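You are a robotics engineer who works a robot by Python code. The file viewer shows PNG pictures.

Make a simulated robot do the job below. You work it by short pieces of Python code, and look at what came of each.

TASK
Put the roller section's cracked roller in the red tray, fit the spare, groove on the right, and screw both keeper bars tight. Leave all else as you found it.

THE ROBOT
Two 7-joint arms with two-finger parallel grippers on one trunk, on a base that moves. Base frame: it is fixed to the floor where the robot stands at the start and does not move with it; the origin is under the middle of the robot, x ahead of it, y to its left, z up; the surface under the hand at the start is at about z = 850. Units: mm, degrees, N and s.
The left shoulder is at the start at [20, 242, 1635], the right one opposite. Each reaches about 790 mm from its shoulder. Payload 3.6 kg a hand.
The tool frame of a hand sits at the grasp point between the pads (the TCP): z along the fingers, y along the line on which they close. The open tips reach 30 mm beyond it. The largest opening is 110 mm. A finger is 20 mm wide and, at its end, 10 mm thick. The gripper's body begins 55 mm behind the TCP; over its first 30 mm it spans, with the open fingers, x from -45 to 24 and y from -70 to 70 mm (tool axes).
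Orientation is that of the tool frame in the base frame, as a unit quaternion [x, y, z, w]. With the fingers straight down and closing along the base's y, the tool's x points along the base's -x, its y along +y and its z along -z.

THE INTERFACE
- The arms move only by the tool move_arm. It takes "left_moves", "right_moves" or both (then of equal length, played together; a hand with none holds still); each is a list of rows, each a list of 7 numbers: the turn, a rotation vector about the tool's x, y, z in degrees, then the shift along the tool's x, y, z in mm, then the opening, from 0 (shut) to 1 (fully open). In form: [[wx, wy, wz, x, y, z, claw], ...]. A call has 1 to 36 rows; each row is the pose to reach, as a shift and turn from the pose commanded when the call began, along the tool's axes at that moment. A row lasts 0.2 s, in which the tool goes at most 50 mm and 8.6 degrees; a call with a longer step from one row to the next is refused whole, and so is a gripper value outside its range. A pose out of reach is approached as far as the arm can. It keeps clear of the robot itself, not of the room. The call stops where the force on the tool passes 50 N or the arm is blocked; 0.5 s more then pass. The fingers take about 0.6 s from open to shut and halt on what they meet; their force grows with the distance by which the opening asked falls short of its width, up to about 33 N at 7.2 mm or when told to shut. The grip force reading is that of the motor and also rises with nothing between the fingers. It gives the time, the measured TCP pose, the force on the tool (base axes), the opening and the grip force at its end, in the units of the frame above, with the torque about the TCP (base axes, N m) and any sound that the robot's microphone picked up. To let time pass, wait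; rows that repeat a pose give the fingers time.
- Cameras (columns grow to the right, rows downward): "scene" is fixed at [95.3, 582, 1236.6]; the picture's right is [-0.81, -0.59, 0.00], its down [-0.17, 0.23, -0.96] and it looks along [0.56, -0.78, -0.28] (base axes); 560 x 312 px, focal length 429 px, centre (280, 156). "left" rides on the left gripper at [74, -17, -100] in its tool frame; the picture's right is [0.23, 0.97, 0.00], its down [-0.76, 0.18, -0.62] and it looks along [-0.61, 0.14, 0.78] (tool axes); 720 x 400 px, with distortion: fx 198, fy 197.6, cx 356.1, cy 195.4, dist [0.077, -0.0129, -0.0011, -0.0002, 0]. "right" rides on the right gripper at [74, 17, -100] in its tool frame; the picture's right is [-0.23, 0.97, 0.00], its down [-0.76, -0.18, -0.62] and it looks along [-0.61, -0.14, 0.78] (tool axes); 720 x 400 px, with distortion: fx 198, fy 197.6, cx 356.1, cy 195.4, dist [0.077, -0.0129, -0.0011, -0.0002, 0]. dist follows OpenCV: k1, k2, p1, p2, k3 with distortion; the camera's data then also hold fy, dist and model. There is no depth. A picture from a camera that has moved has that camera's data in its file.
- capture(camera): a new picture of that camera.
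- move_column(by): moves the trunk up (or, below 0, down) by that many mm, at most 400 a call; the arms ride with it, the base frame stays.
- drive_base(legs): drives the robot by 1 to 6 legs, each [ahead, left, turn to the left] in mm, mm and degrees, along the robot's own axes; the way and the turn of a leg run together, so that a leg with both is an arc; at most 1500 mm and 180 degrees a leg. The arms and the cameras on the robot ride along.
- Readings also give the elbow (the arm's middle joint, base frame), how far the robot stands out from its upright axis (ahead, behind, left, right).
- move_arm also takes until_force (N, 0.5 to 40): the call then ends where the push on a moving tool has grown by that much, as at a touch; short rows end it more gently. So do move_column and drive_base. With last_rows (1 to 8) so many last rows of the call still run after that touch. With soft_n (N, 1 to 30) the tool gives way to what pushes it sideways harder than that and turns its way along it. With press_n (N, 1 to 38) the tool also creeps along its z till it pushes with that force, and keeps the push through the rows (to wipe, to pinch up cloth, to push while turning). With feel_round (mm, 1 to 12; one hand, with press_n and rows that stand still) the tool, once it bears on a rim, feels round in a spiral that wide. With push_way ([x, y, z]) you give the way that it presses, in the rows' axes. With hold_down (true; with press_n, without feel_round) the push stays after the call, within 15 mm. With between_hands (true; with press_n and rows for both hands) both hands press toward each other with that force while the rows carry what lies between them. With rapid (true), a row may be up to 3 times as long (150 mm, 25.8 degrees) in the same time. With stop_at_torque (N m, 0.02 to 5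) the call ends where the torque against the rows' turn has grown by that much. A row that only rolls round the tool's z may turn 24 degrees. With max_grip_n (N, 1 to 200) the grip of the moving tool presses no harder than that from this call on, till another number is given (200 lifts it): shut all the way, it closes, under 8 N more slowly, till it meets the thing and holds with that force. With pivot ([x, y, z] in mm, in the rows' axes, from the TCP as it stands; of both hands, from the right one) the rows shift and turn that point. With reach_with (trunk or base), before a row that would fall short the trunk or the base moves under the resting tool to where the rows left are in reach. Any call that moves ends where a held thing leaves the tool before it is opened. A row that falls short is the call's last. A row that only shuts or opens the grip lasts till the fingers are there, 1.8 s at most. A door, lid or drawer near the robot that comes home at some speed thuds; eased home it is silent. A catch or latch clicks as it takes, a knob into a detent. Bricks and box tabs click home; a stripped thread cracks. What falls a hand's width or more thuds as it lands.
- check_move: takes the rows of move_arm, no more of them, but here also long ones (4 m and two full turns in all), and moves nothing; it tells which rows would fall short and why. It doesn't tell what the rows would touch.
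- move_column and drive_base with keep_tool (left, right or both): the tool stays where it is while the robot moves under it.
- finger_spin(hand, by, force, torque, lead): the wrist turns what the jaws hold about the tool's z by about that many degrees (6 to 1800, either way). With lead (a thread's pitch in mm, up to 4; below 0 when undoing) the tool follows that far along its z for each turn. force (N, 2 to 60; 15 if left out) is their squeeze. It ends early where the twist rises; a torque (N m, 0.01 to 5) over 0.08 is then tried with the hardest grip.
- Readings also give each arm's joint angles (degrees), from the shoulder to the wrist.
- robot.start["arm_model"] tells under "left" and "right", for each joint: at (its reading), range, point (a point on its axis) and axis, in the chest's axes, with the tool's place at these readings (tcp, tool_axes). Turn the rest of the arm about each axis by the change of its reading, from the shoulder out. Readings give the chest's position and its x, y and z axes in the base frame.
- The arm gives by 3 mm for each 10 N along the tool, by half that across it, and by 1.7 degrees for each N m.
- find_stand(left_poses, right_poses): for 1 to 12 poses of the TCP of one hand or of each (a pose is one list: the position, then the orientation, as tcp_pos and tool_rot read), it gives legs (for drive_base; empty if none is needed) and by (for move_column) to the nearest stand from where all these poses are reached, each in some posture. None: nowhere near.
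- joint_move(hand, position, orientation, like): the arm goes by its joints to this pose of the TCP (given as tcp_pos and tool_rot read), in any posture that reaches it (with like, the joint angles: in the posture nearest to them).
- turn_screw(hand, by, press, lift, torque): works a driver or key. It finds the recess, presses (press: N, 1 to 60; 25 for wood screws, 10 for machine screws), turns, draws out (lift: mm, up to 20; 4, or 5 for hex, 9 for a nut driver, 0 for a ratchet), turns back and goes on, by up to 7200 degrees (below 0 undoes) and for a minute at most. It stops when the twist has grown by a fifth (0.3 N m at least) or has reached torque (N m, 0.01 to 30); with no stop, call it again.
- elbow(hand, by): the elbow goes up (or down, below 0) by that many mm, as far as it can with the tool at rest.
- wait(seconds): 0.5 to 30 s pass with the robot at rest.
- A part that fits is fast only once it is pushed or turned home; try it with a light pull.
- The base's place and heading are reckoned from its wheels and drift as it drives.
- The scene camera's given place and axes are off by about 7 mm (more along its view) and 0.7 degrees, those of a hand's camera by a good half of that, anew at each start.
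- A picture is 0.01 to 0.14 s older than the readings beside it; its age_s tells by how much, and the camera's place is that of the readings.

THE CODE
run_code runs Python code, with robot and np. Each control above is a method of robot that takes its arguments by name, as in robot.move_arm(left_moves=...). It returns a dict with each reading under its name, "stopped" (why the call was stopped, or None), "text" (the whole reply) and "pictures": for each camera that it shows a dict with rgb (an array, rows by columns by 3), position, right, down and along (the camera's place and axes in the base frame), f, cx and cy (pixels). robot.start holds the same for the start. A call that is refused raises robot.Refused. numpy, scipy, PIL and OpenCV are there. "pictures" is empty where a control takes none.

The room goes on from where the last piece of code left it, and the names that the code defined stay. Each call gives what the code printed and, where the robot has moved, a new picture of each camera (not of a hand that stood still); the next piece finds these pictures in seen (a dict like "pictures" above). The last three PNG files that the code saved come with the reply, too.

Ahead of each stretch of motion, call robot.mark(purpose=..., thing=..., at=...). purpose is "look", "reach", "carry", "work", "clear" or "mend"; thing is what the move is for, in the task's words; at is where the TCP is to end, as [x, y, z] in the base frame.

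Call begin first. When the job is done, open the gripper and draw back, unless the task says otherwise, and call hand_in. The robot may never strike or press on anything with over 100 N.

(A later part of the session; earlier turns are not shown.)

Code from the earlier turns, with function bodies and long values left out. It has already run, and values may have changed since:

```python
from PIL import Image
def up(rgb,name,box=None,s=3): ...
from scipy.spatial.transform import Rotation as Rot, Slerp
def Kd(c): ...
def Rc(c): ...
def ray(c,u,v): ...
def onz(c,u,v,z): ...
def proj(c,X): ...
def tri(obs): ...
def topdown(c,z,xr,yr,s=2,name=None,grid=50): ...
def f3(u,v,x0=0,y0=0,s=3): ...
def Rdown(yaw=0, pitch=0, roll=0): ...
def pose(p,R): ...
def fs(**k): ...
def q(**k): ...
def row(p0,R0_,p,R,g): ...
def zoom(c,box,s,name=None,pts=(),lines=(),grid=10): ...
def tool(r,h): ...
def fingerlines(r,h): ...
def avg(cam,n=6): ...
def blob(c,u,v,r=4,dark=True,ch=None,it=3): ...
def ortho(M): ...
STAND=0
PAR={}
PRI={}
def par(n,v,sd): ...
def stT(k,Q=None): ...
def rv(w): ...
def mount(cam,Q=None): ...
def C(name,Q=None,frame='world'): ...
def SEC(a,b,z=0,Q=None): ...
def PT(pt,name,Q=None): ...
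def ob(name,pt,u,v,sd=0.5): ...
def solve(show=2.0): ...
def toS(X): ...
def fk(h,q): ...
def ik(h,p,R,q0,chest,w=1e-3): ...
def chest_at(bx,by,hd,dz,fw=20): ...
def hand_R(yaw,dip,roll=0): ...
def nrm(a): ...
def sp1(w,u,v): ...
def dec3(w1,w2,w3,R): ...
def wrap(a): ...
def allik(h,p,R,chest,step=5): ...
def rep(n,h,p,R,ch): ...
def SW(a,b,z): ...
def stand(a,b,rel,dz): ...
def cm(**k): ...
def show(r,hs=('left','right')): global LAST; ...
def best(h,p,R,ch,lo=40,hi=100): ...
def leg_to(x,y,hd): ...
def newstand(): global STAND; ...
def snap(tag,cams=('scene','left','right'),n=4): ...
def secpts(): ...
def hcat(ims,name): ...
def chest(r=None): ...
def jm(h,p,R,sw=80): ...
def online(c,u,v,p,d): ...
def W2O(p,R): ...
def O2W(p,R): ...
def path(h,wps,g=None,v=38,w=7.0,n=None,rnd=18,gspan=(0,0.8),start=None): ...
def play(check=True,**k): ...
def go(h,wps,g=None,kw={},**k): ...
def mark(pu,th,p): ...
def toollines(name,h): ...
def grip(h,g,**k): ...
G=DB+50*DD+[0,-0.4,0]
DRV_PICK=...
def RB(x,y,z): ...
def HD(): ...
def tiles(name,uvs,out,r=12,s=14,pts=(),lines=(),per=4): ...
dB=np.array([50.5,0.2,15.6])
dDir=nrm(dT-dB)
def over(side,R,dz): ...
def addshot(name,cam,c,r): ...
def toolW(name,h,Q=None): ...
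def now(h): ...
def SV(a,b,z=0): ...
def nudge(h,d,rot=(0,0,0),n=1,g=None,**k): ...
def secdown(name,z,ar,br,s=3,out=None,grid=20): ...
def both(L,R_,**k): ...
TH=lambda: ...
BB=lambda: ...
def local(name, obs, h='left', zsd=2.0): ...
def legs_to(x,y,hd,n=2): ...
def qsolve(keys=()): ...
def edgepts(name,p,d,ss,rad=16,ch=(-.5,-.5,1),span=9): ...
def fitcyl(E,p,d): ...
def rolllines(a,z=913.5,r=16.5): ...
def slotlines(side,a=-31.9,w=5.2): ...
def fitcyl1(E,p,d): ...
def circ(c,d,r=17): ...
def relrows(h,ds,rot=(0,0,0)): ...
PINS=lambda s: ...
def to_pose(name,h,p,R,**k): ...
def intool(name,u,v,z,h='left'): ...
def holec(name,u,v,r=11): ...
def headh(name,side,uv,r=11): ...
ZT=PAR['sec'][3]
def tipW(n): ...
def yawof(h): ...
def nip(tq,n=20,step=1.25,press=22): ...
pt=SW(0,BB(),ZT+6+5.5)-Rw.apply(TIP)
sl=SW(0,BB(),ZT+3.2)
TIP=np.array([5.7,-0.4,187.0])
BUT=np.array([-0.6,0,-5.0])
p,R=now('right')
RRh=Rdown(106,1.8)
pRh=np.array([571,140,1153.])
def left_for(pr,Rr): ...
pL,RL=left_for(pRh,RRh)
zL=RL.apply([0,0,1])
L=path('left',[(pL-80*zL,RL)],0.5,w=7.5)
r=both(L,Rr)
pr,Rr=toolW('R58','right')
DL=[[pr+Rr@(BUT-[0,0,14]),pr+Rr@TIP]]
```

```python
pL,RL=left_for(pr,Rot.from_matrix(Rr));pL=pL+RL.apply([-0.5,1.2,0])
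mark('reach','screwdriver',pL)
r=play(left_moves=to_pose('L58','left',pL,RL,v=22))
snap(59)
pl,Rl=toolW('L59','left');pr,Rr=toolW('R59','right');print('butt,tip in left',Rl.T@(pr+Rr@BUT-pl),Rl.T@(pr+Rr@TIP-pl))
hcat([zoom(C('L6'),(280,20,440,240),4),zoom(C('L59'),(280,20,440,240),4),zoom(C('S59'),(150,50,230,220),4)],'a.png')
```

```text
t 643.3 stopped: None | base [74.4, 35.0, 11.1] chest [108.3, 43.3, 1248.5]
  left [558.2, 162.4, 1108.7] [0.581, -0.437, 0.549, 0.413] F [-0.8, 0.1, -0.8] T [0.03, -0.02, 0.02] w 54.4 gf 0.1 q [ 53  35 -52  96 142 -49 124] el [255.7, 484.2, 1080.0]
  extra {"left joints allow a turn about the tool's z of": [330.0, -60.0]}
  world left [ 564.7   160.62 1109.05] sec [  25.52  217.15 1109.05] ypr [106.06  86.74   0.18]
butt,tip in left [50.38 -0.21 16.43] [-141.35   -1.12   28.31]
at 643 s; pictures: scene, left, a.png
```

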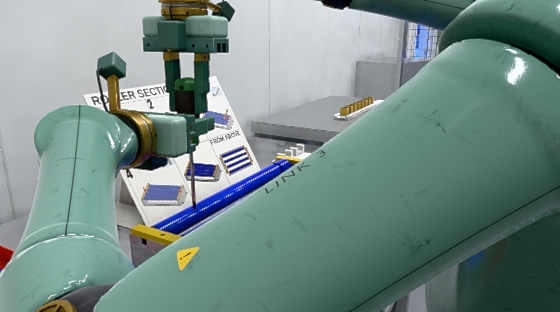

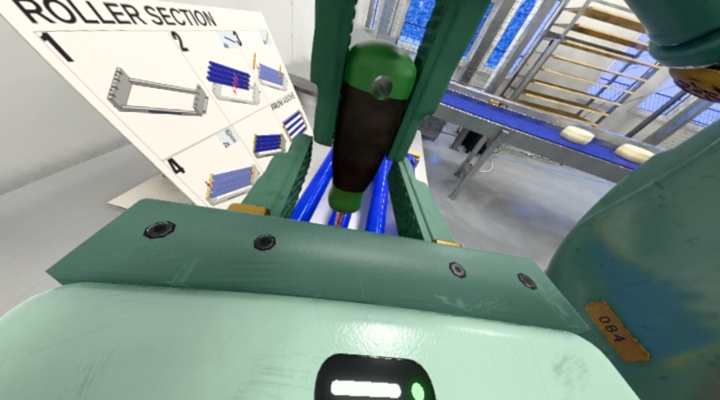

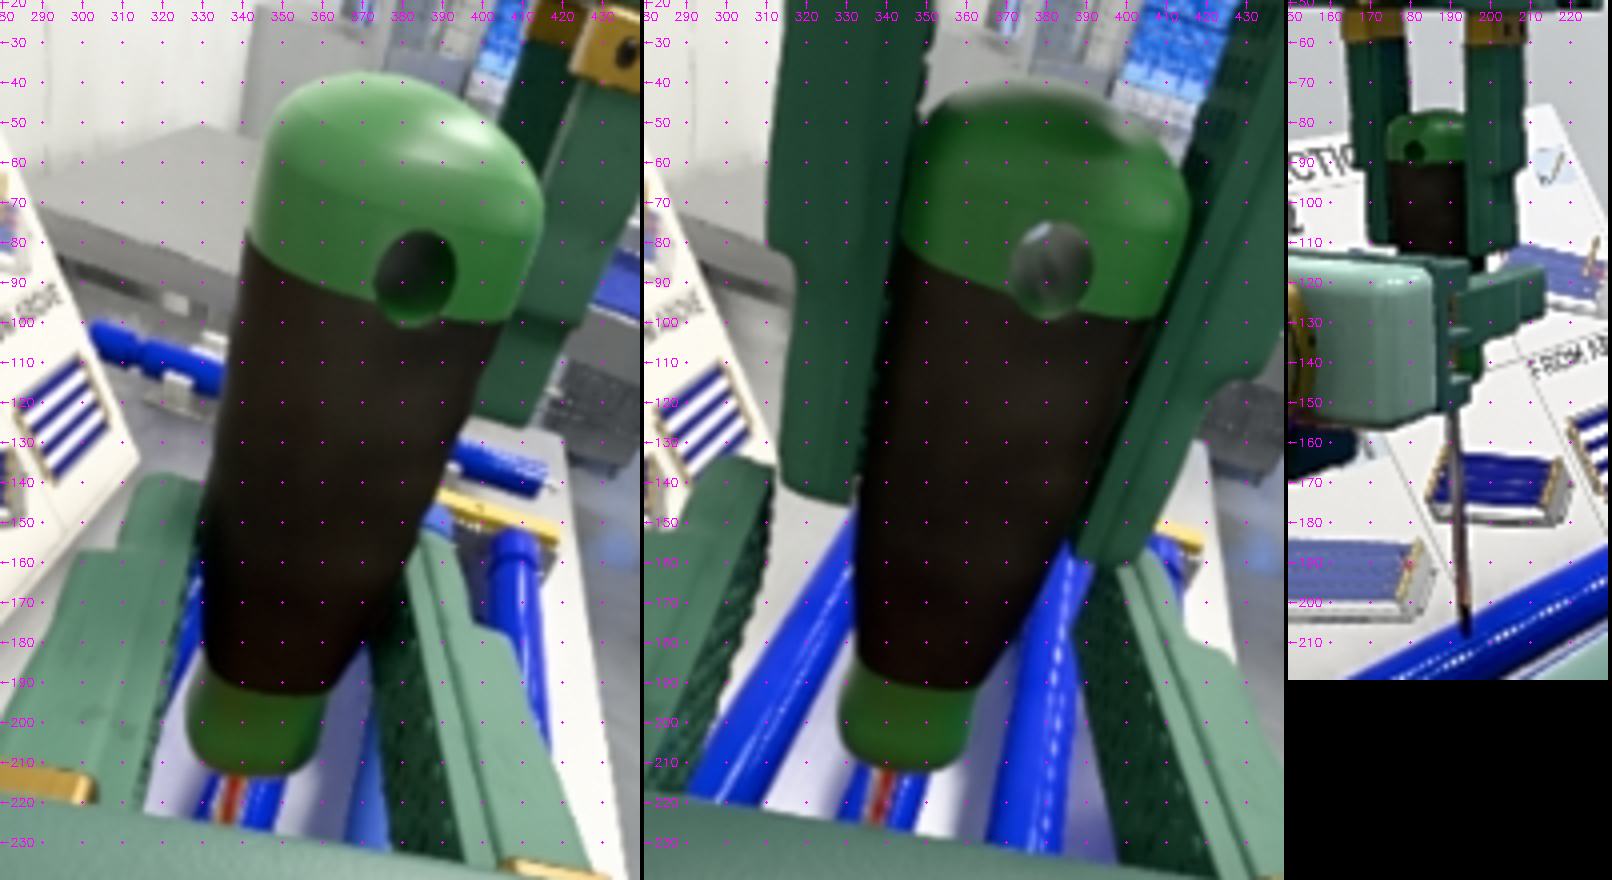

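```python
r=play(check=False,left_moves=[[0,0,0,0,0.8,0,0.4],[0,0,0,0,0.8,0,0]])
assert not r['stopped'] and 28<r['left_grip_width']<34 and r['left_grasp_force']>25
p,R=now('right');pw=RB(450,-170,1150)
mark('clear','screwdriver',pw)
r=grip('right',0.55)
r=go('right',[(p+70*R.apply([1,0,0]),R),(pw,Rdown(90))],1.0,rnd=12,gspan=(0.4,1))
snap(60)
mark('carry','screwdriver',G)
r=robot.drive_base(legs=[[0,0,-55]]);show(r);newstand()
snap(61)
zoom(C('R61'),(0,0,720,280),2,'a.png',pts=secpts(),grid=20)
zoom(C('R60'),(0,0,720,280),2,'b.png',grid=0)
```

```text
t 644.6 stopped: None | base [74.4, 35.0, 11.1] chest [108.3, 43.2, 1248.5]
  left [557.3, 161.8, 1107.6] [0.58, -0.437, 0.549, 0.414] F [-2.2, 0.7, -0.9] T [0.03, -0.03, 0.01] w 30.2 gf 32.7 q [ 53  35 -52  96 142 -49 124] el [254.2, 481.2, 1080.4]
  extra {"left joints allow a turn about the tool's z of": [330.0, -60.0]}
  world left [ 563.8   160.03 1107.95] sec [  24.56  216.65 1107.95] ypr [106.3   86.85   0.54]
t 645.2 stopped: None | base [74.4, 35.0, 11.1] chest [108.3, 43.2, 1248.5]
  right [563.6, 142.1, 1152.3] [0.798, -0.603, -0.01, -0.009] F [-0.4, 0.0, 0.2] T [0.02, 0.01, -0.01] w 60.7 gf 0.0 q [ 110    7  -93   73  140 -112    8] el [473.8, -139.1, 1321.0]
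  extra {'left_mean force': [-0.58, -0.3, 0.16], 'right_mean force': [1.01, -0.09, -0.48], "right joints allow a turn about the tool's z of": [190.0, -210.0]}
  world right [ 570.52  140.99 1152.89] sec [  29.27  197.02 1152.89] ypr [105.67  -1.53  -0.13]
t 647.1 stopped: None | base [74.4, 35.0, 11.1] chest [108.4, 43.2, 1248.5]
  right [550.2, -46.0, 1148.7] [0.709, -0.705, -0.003, -0.003] F [-0.2, 0.2, 0.5] T [0.01, -0.01, -0.01] w 110.2 gf 0.0 q [ 114   40  -97  105  141 -110   20] el [447.5, -318.5, 1326.1]
  extra {"right joints allow a turn about the tool's z of": [190.0, -230.0]}
  world right [ 556.38  -47.06 1149.29] sec [  -4.25   11.45 1149.29] ypr [90.14 -0.48  0.  ]
t 649.8 stopped: None | base [75.3, 33.7, -43.1] chest [99.4, 12.5, 1248.7]
  left [458.2, -283.5, 1107.4] [-0.32, 0.652, -0.302, -0.617] F [-0.3, 0.3, 0.1] T [0.02, -0.01, 0.02] w 30.2 gf 32.6 q [ 53  35 -52  96 142 -49 124] el [539.9, 153.1, 1078.2]
  right [284.5, -398.9, 1148.3] [-0.312, 0.95, 0.001, 0.003] F [0.1, -1.2, -0.2] T [0.0, 0.0, 0.0] w 110.2 gf 0.1 q [ 114   40  -97  105  141 -111   20] el [3.9, -473.5, 1323.7]
at 650 s; pictures: scene, right, left, a.png, b.png
```

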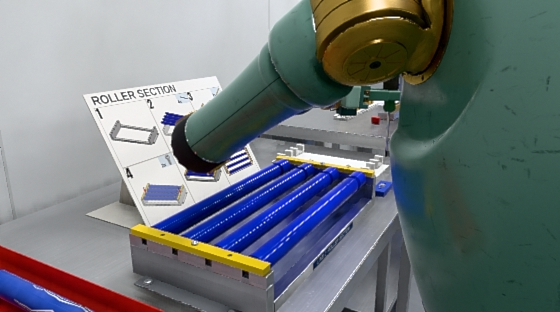

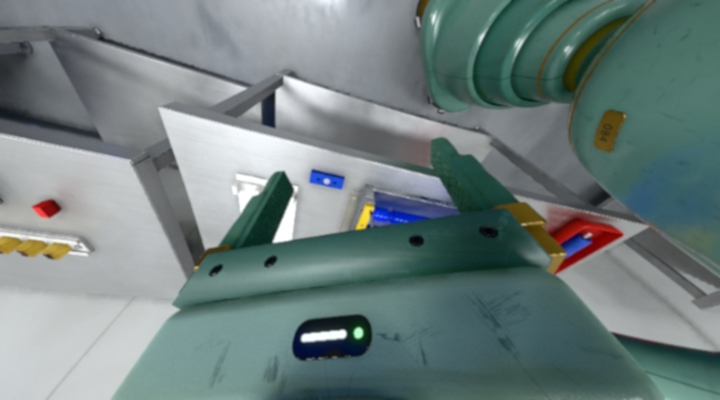

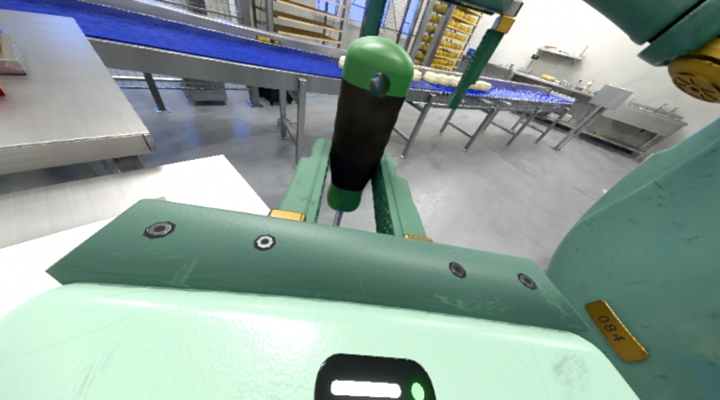

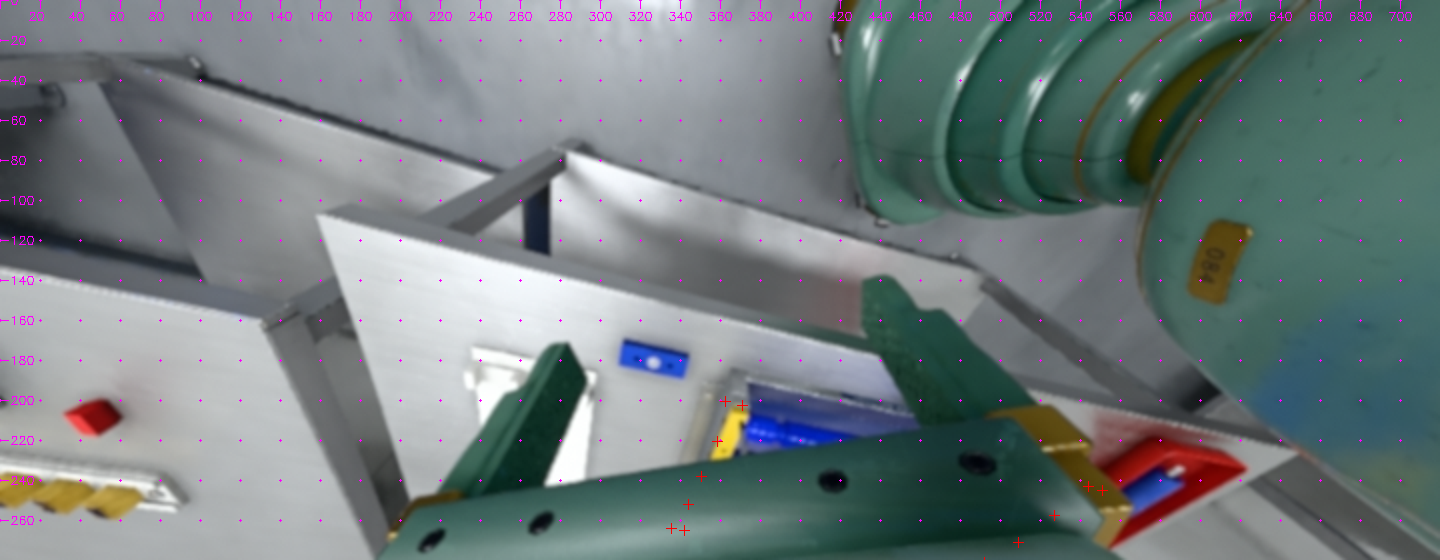

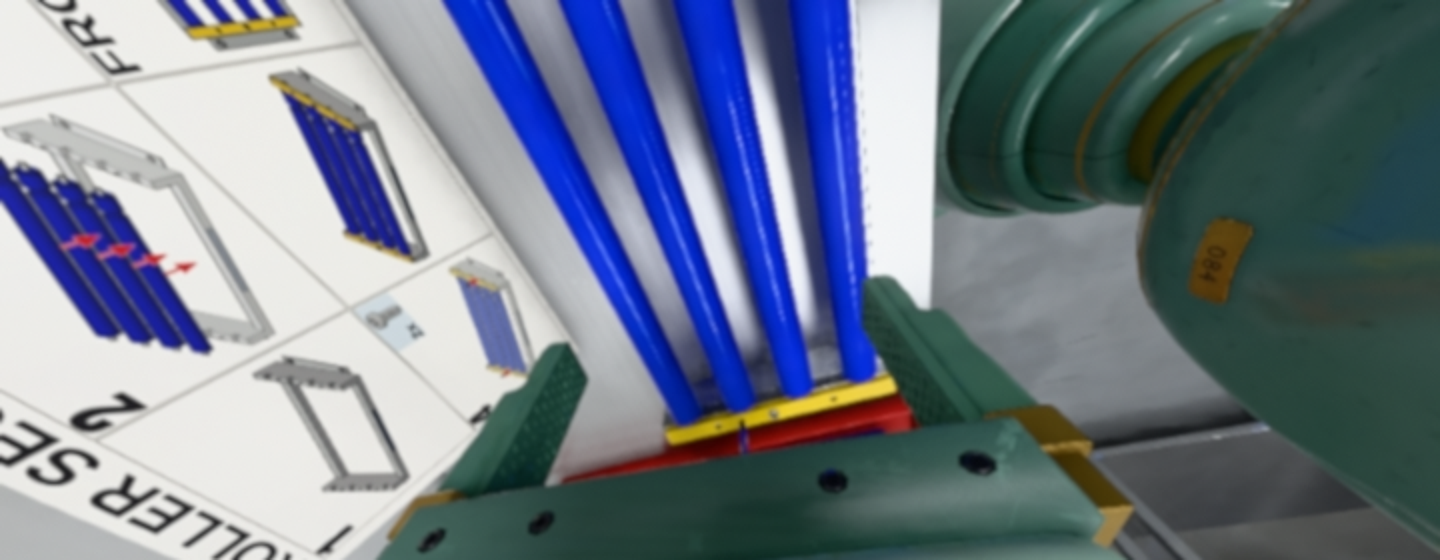

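```python
X,e=tri([(C('R6'),85.5,28),(C('R15'),457.3,28)]);print(toS(X),e)
par('p_sparescrew',X,3);ob('R6',('free','sparescrew'),85.5,28,1);ob('R15',('free','sparescrew'),457.3,28,1);ob('R61',('free','sparescrew'),326.8,181,.6)
ob('R61',('corner',-1,-1,-1),364.3,204,1.5);ob('R61',('corner',-1,-1,1),373.3,206,1.5)
PRI['st%d'%STAND]=(PAR['st%d'%(STAND-1)]+[0,0,-1],np.array([3,3,1.5]))
qsolve()
G=DRV_PICK[0].copy();Rg=Rdown(5.9);print(G)
rep('driver','left',*W2O(G,Rg),chest())
wps=[(np.array([690,150,1080.]),hand_R(15,20,0)),(G+[-40,-5,130],Rg),(G+[0,0,50],Rg)]
cm(left_moves=path('left',wps+[(G,Rg)]))
mark('carry','screwdriver',G)
r=go('left',wps)
snap(62,('left','scene'))
hcat([zoom(C(n),(0,140,140,270),5,pts=[PT(('gh','left',a),n) for a in(1,-1,2,-2)]) for n in('S3','S62')],'a.png')
```

```text
[-120.62 -333.72  864.37] [1.04 1.04]
sec [561.77 -58.08   5.94 930.46] +- [0.83 0.85 0.09 0.74]
dim [ 63.83 231.71 124.74   9.73   2.68] +- [0.11 0.21 0.3  0.18 0.34]
st5 [ 5.75  0.74 -2.2 ] +- [2.36 2.36 0.4 ]
cost 73.63198002679235 169
[841.67 208.43 881.1 ]
driver         D=579 | -1 sw[-60,140] best -60 mg 41 [  64   26   79   43  -20 -104   16] el[ 558  137 1110] | +1 sw[-60,60] best -60 mg 41 [ 64  26  79  43  96 104 131] el[ 558  137 1110] 
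every row is in reach
t 654.5 stopped: None | base [75.3, 33.7, -43.0] chest [99.4, 12.6, 1248.5]
  left [827.8, 237.7, 931.8] [-0.071, 0.998, 0.001, 0.0] F [0.3, -0.3, -0.3] T [0.0, 0.03, 0.0] w 29.8 gf 32.9 q [ 55  70 -52  51 110 -97  58] el [550.9, 306.2, 1173.2]
  extra {"left joints allow a turn about the tool's z of": [230.0, -110.0]}
  world left [841.69 210.35 932.13] sec [306.18 238.04 932.13] ypr [ 5.95 -0.02  0.13]
at 654 s; pictures: scene, left, a.png
```

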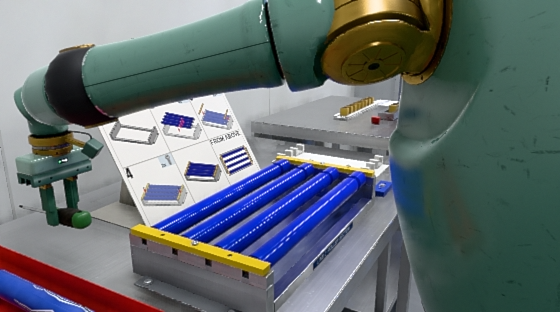

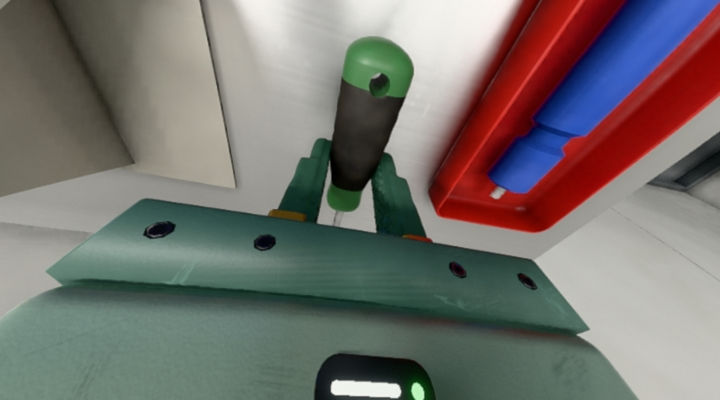

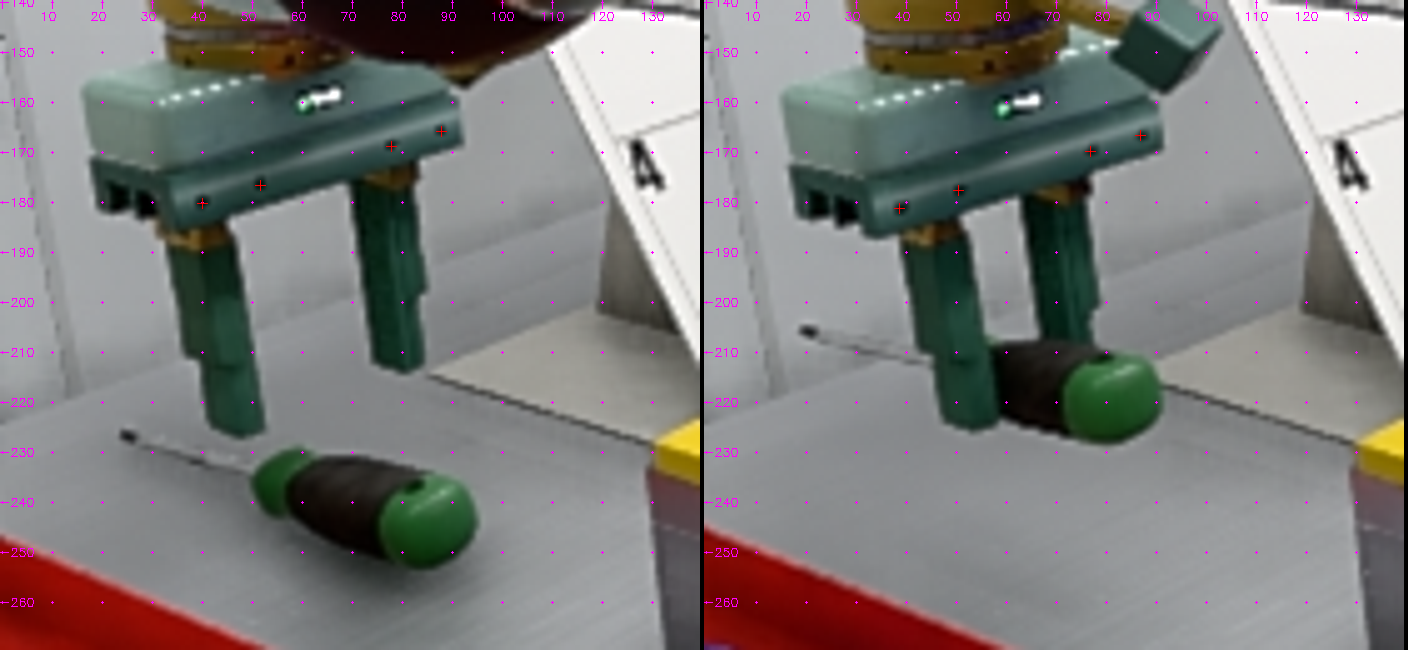

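```python
r=play(check=False,left_moves=relrows('left',[[0,-1.5,-z] for z in(10,20,30,38,43,46,48,50,52,53)]),until_force=3)
z=now('left')[0][2]
if z<885:
    mark('clear','screwdriver',now('left')[0]+[0,0,100])
    r=grip('left',0.5)
    snap(63,('left','scene'))
    hcat([zoom(C(n),(280,0,460,250),4) for n in('L4','L63')],'a.png')
```

```text
t 657.4 stopped: stopped in row 9 (left hand): the force on the tool changed by as much as was asked; the commanded pose now lies on the row's line, as far along as the tool got | base [75.3, 33.7, -43.0] chest [99.4, 12.5, 1248.5]
  left [829.3, 235.2, 883.7] [-0.071, 0.998, 0.001, 0.0] F [-0.6, -1.5, -0.8] T [-0.05, 0.01, -0.02] w 29.8 gf 32.3 q [ 52  64 -52  42 106 -90  51] el [554.2, 288.4, 1152.4]
  extra {"left joints allow a turn about the tool's z of": [220.0, -120.0], 'stopped in row 9 (left hand)': "the force on the tool changed by as much as was asked; the commanded pose now lies on the row's line, as far along as the tool got"}
  world left [843.09 207.8  884.03] sec [307.31 235.36 884.03] ypr [ 5.95 -0.02  0.13]
t 658.0 stopped: None | base [75.3, 33.7, -43.0] chest [99.4, 12.5, 1248.5]
  left [828.6, 234.2, 885.1] [-0.071, 0.998, 0.001, -0.001] F [-0.8, 0.1, 1.2] T [-0.02, 0.02, 0.0] w 55.3 gf 0.1 q [ 53  64 -52  42 106 -90  52] el [554.4, 287.4, 1153.7]
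  extra {'left_mean force': [-0.16, -0.35, -0.57], 'right_mean force': [0.2, -0.15, 0.4], "left joints allow a turn about the tool's z of": [220.0, -120.0]}
  world left [842.35 206.83 885.43] sec [306.48 234.47 885.43] ypr [5.95 0.1  0.14]
at 658 s; pictures: scene, left, a.png
```

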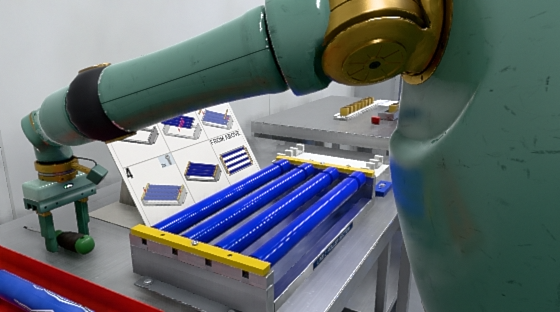

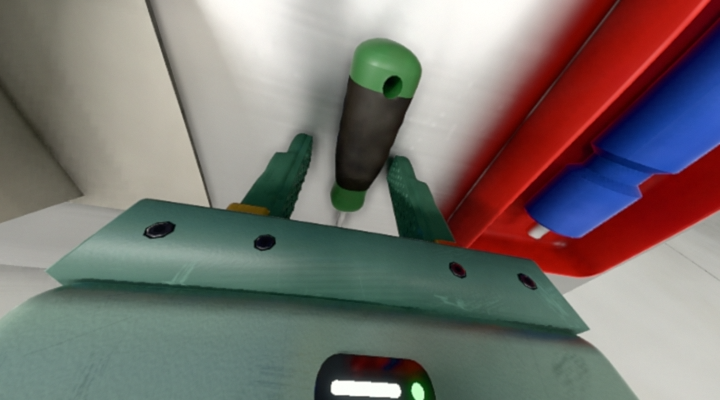

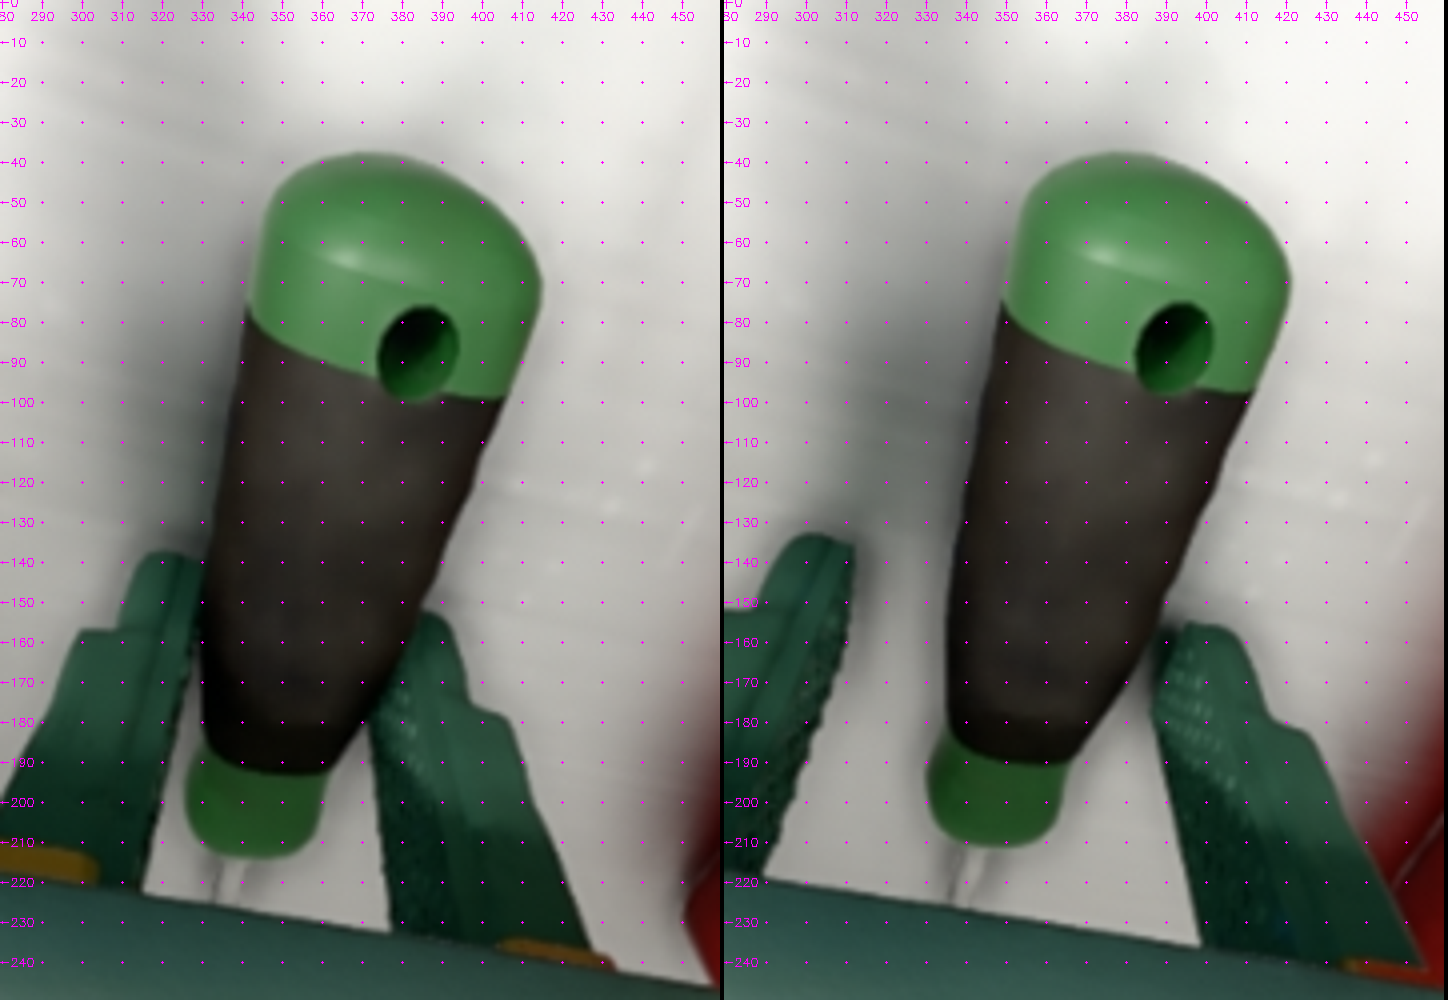

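```python
p,R=now('left');pe=np.array([560,-90,1130.])
mark('clear','screwdriver',pe)
r=go('left',[(p+[0,0,70],R),(np.array([720,160,1080.]),Rdown(0)),(pe,Rdown(-12))],1.0,gspan=(0.3,0.9))
snap(64,n=6)
Image.fromarray(np.vstack([zoom(C(n),(0,130,440,312),3,grid=0) for n in('S0','S64')])).save('a.png')
zoom(C('L64'),(100,0,680,260),3,'b.png',grid=0)
secdown('L64',925,(-150,150),(-270,270),3,'c.png',grid=0)
```

```text
t 661.7 stopped: None | base [75.3, 33.7, -43.0] chest [97.1, 15.6, 1250.4]
  left [558.1, -70.4, 1130.7] [0.088, 0.996, -0.002, 0.003] F [0.0, 0.0, 0.5] T [0.01, -0.02, 0.03] w 109.7 gf 0.0 q [  92   54  -71  113  143 -133  142] el [588.7, 203.8, 1242.9]
  extra {"left joints allow a turn about the tool's z of": [340.0, -70.0]}
  world left [ 560.35  -87.15 1131.03] sec [  -4.42  -28.77 1131.03] ypr [-12.29  -0.37  -0.18]
at 662 s; pictures: scene, left, a.png, b.png, c.png
```

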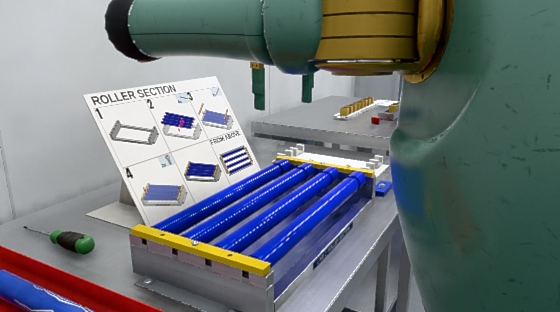

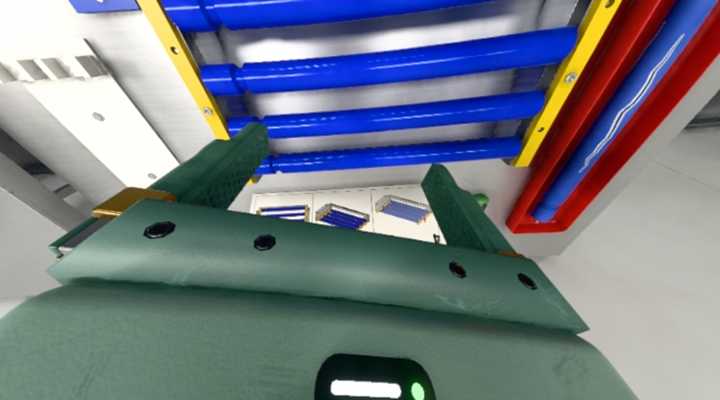

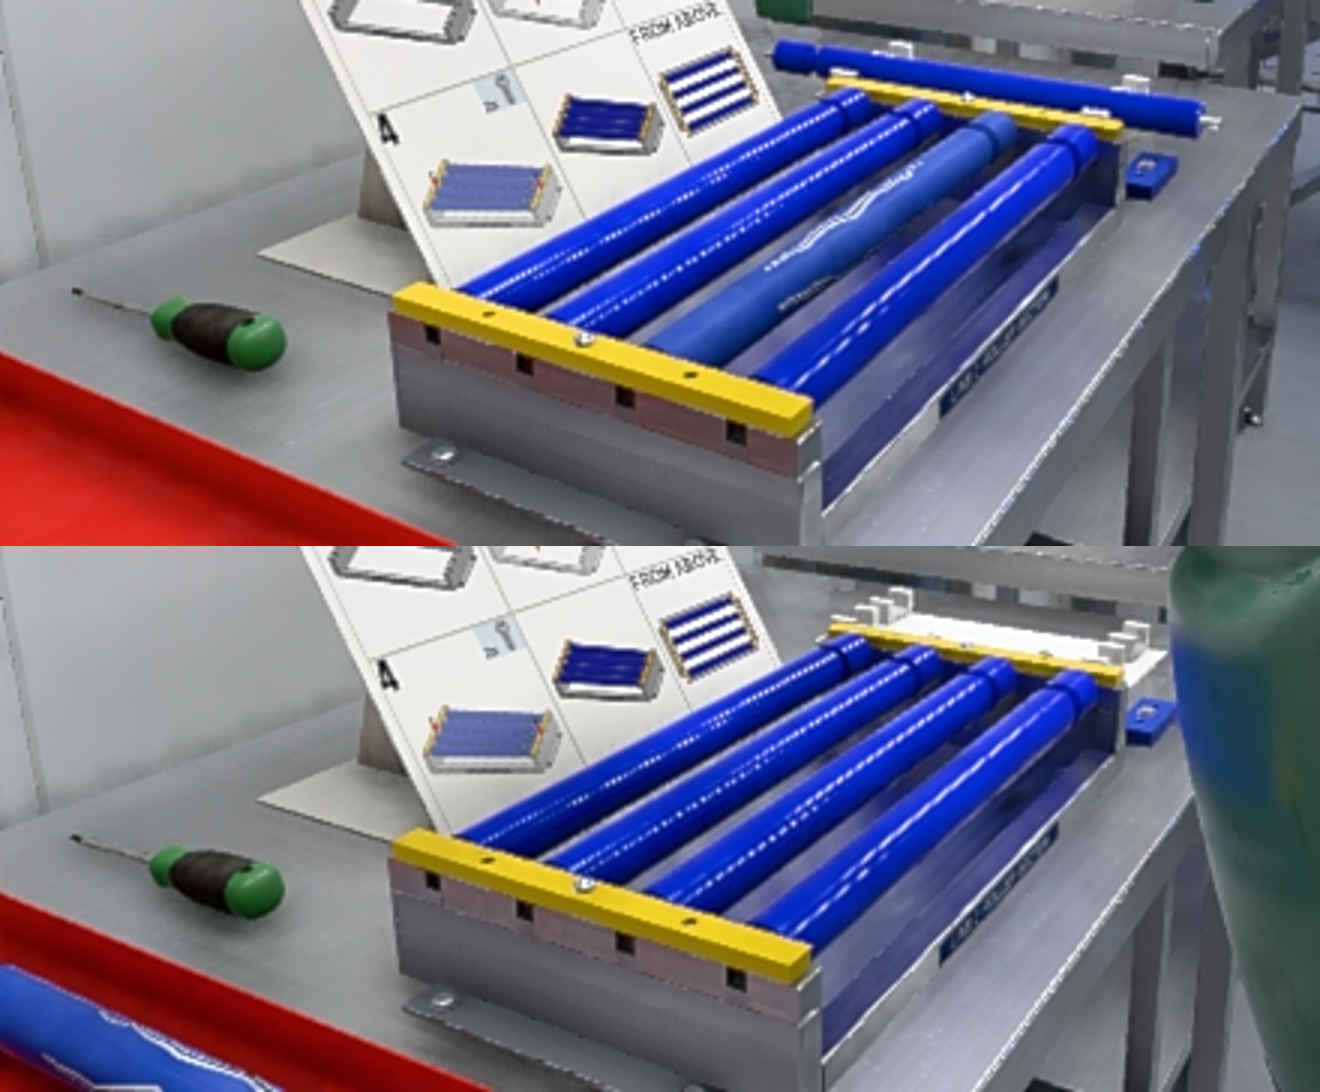

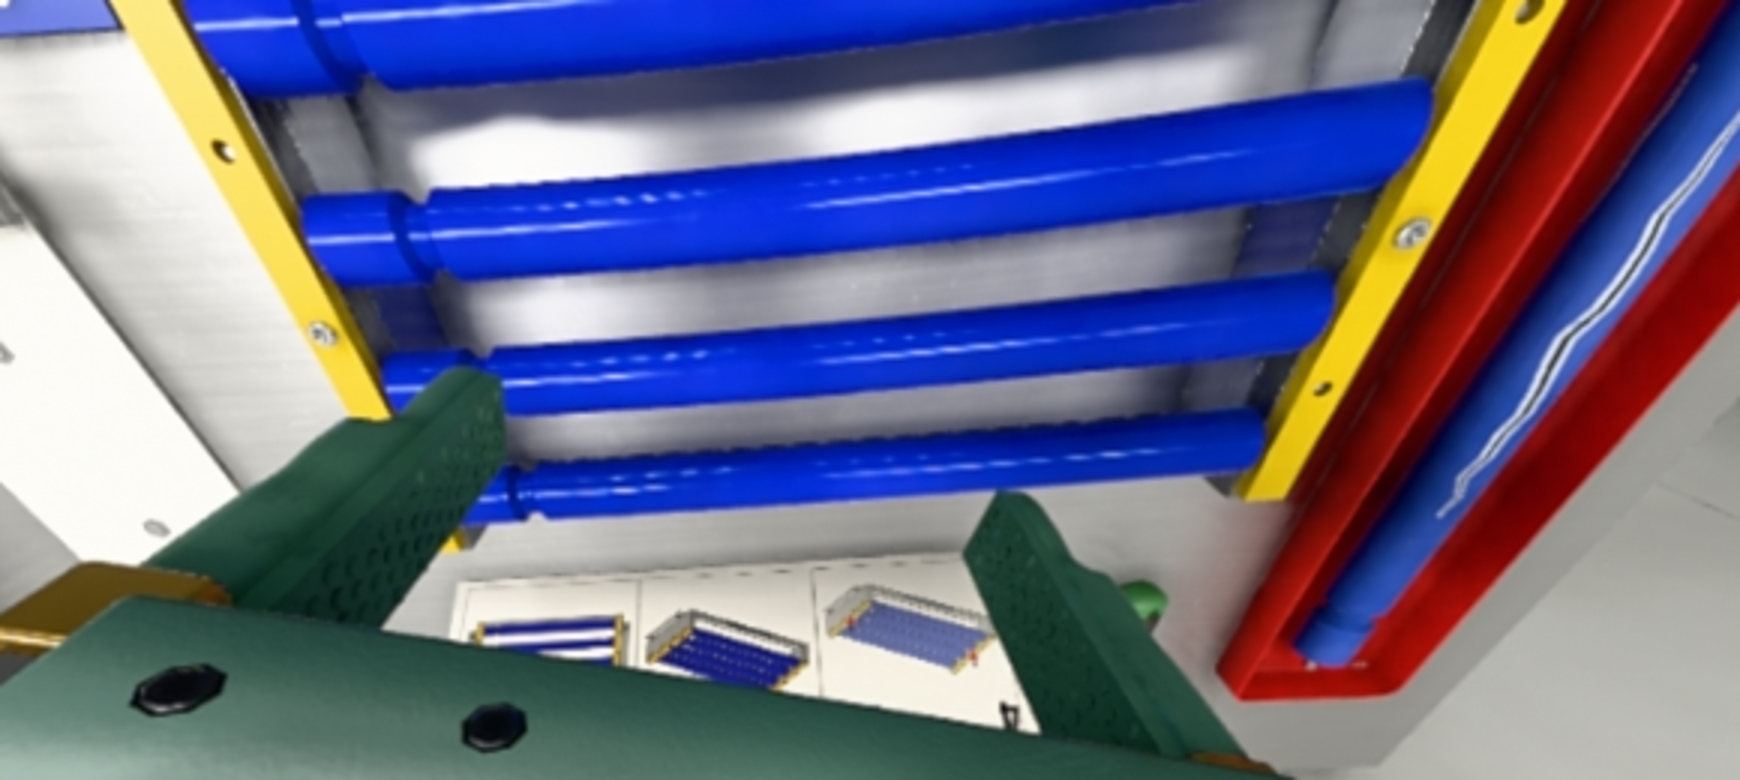

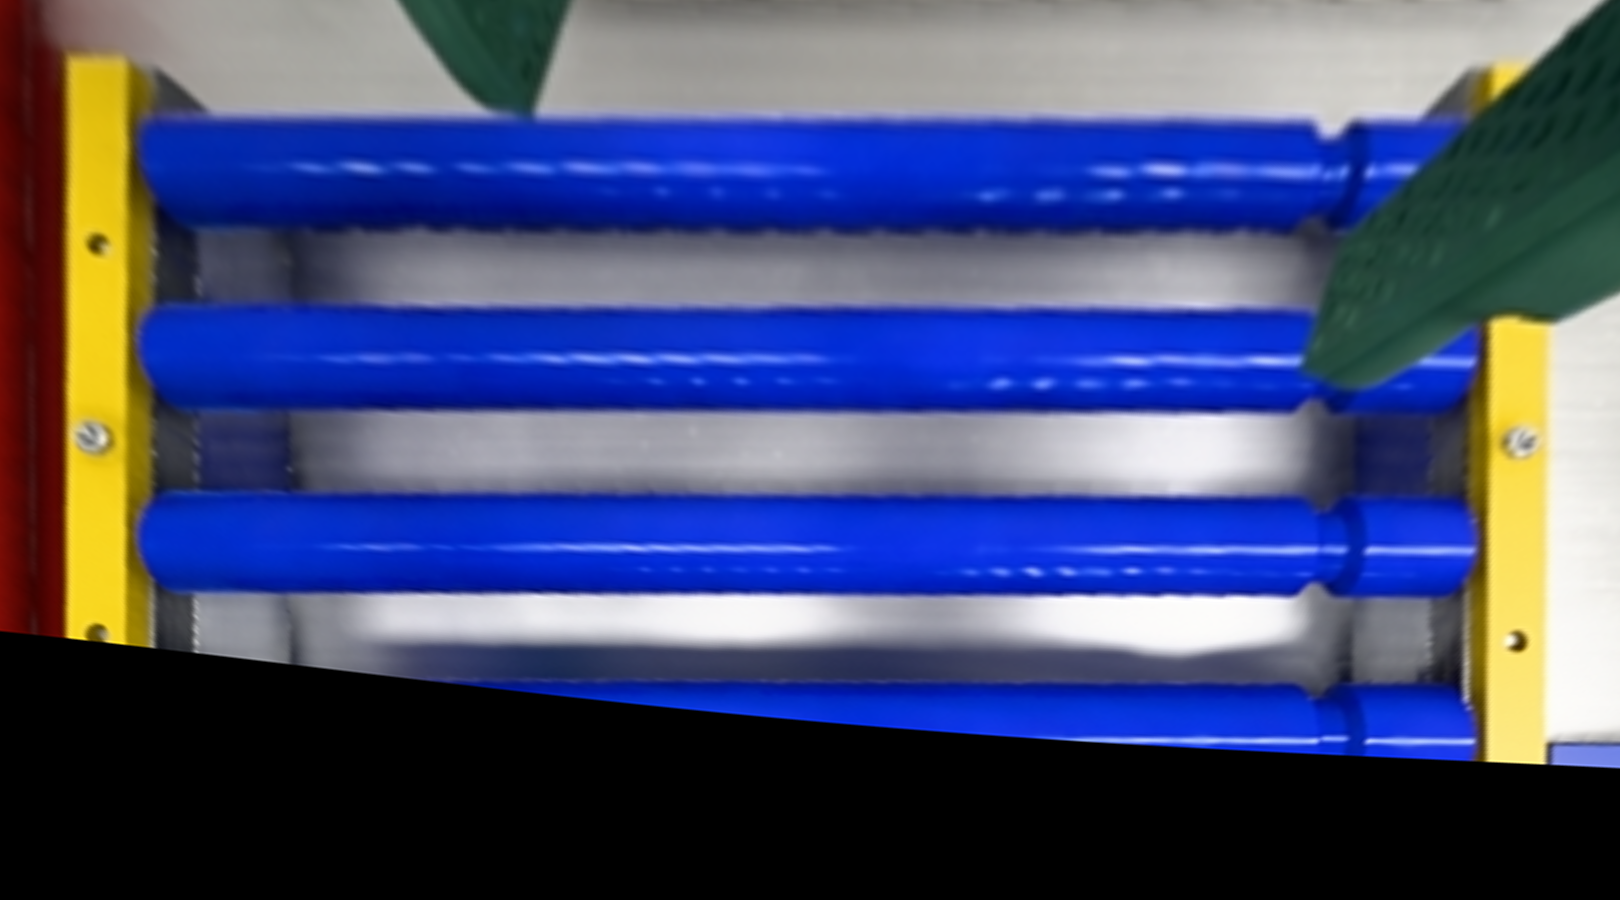

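Request:
hand_in()

```text
Handed in.
```

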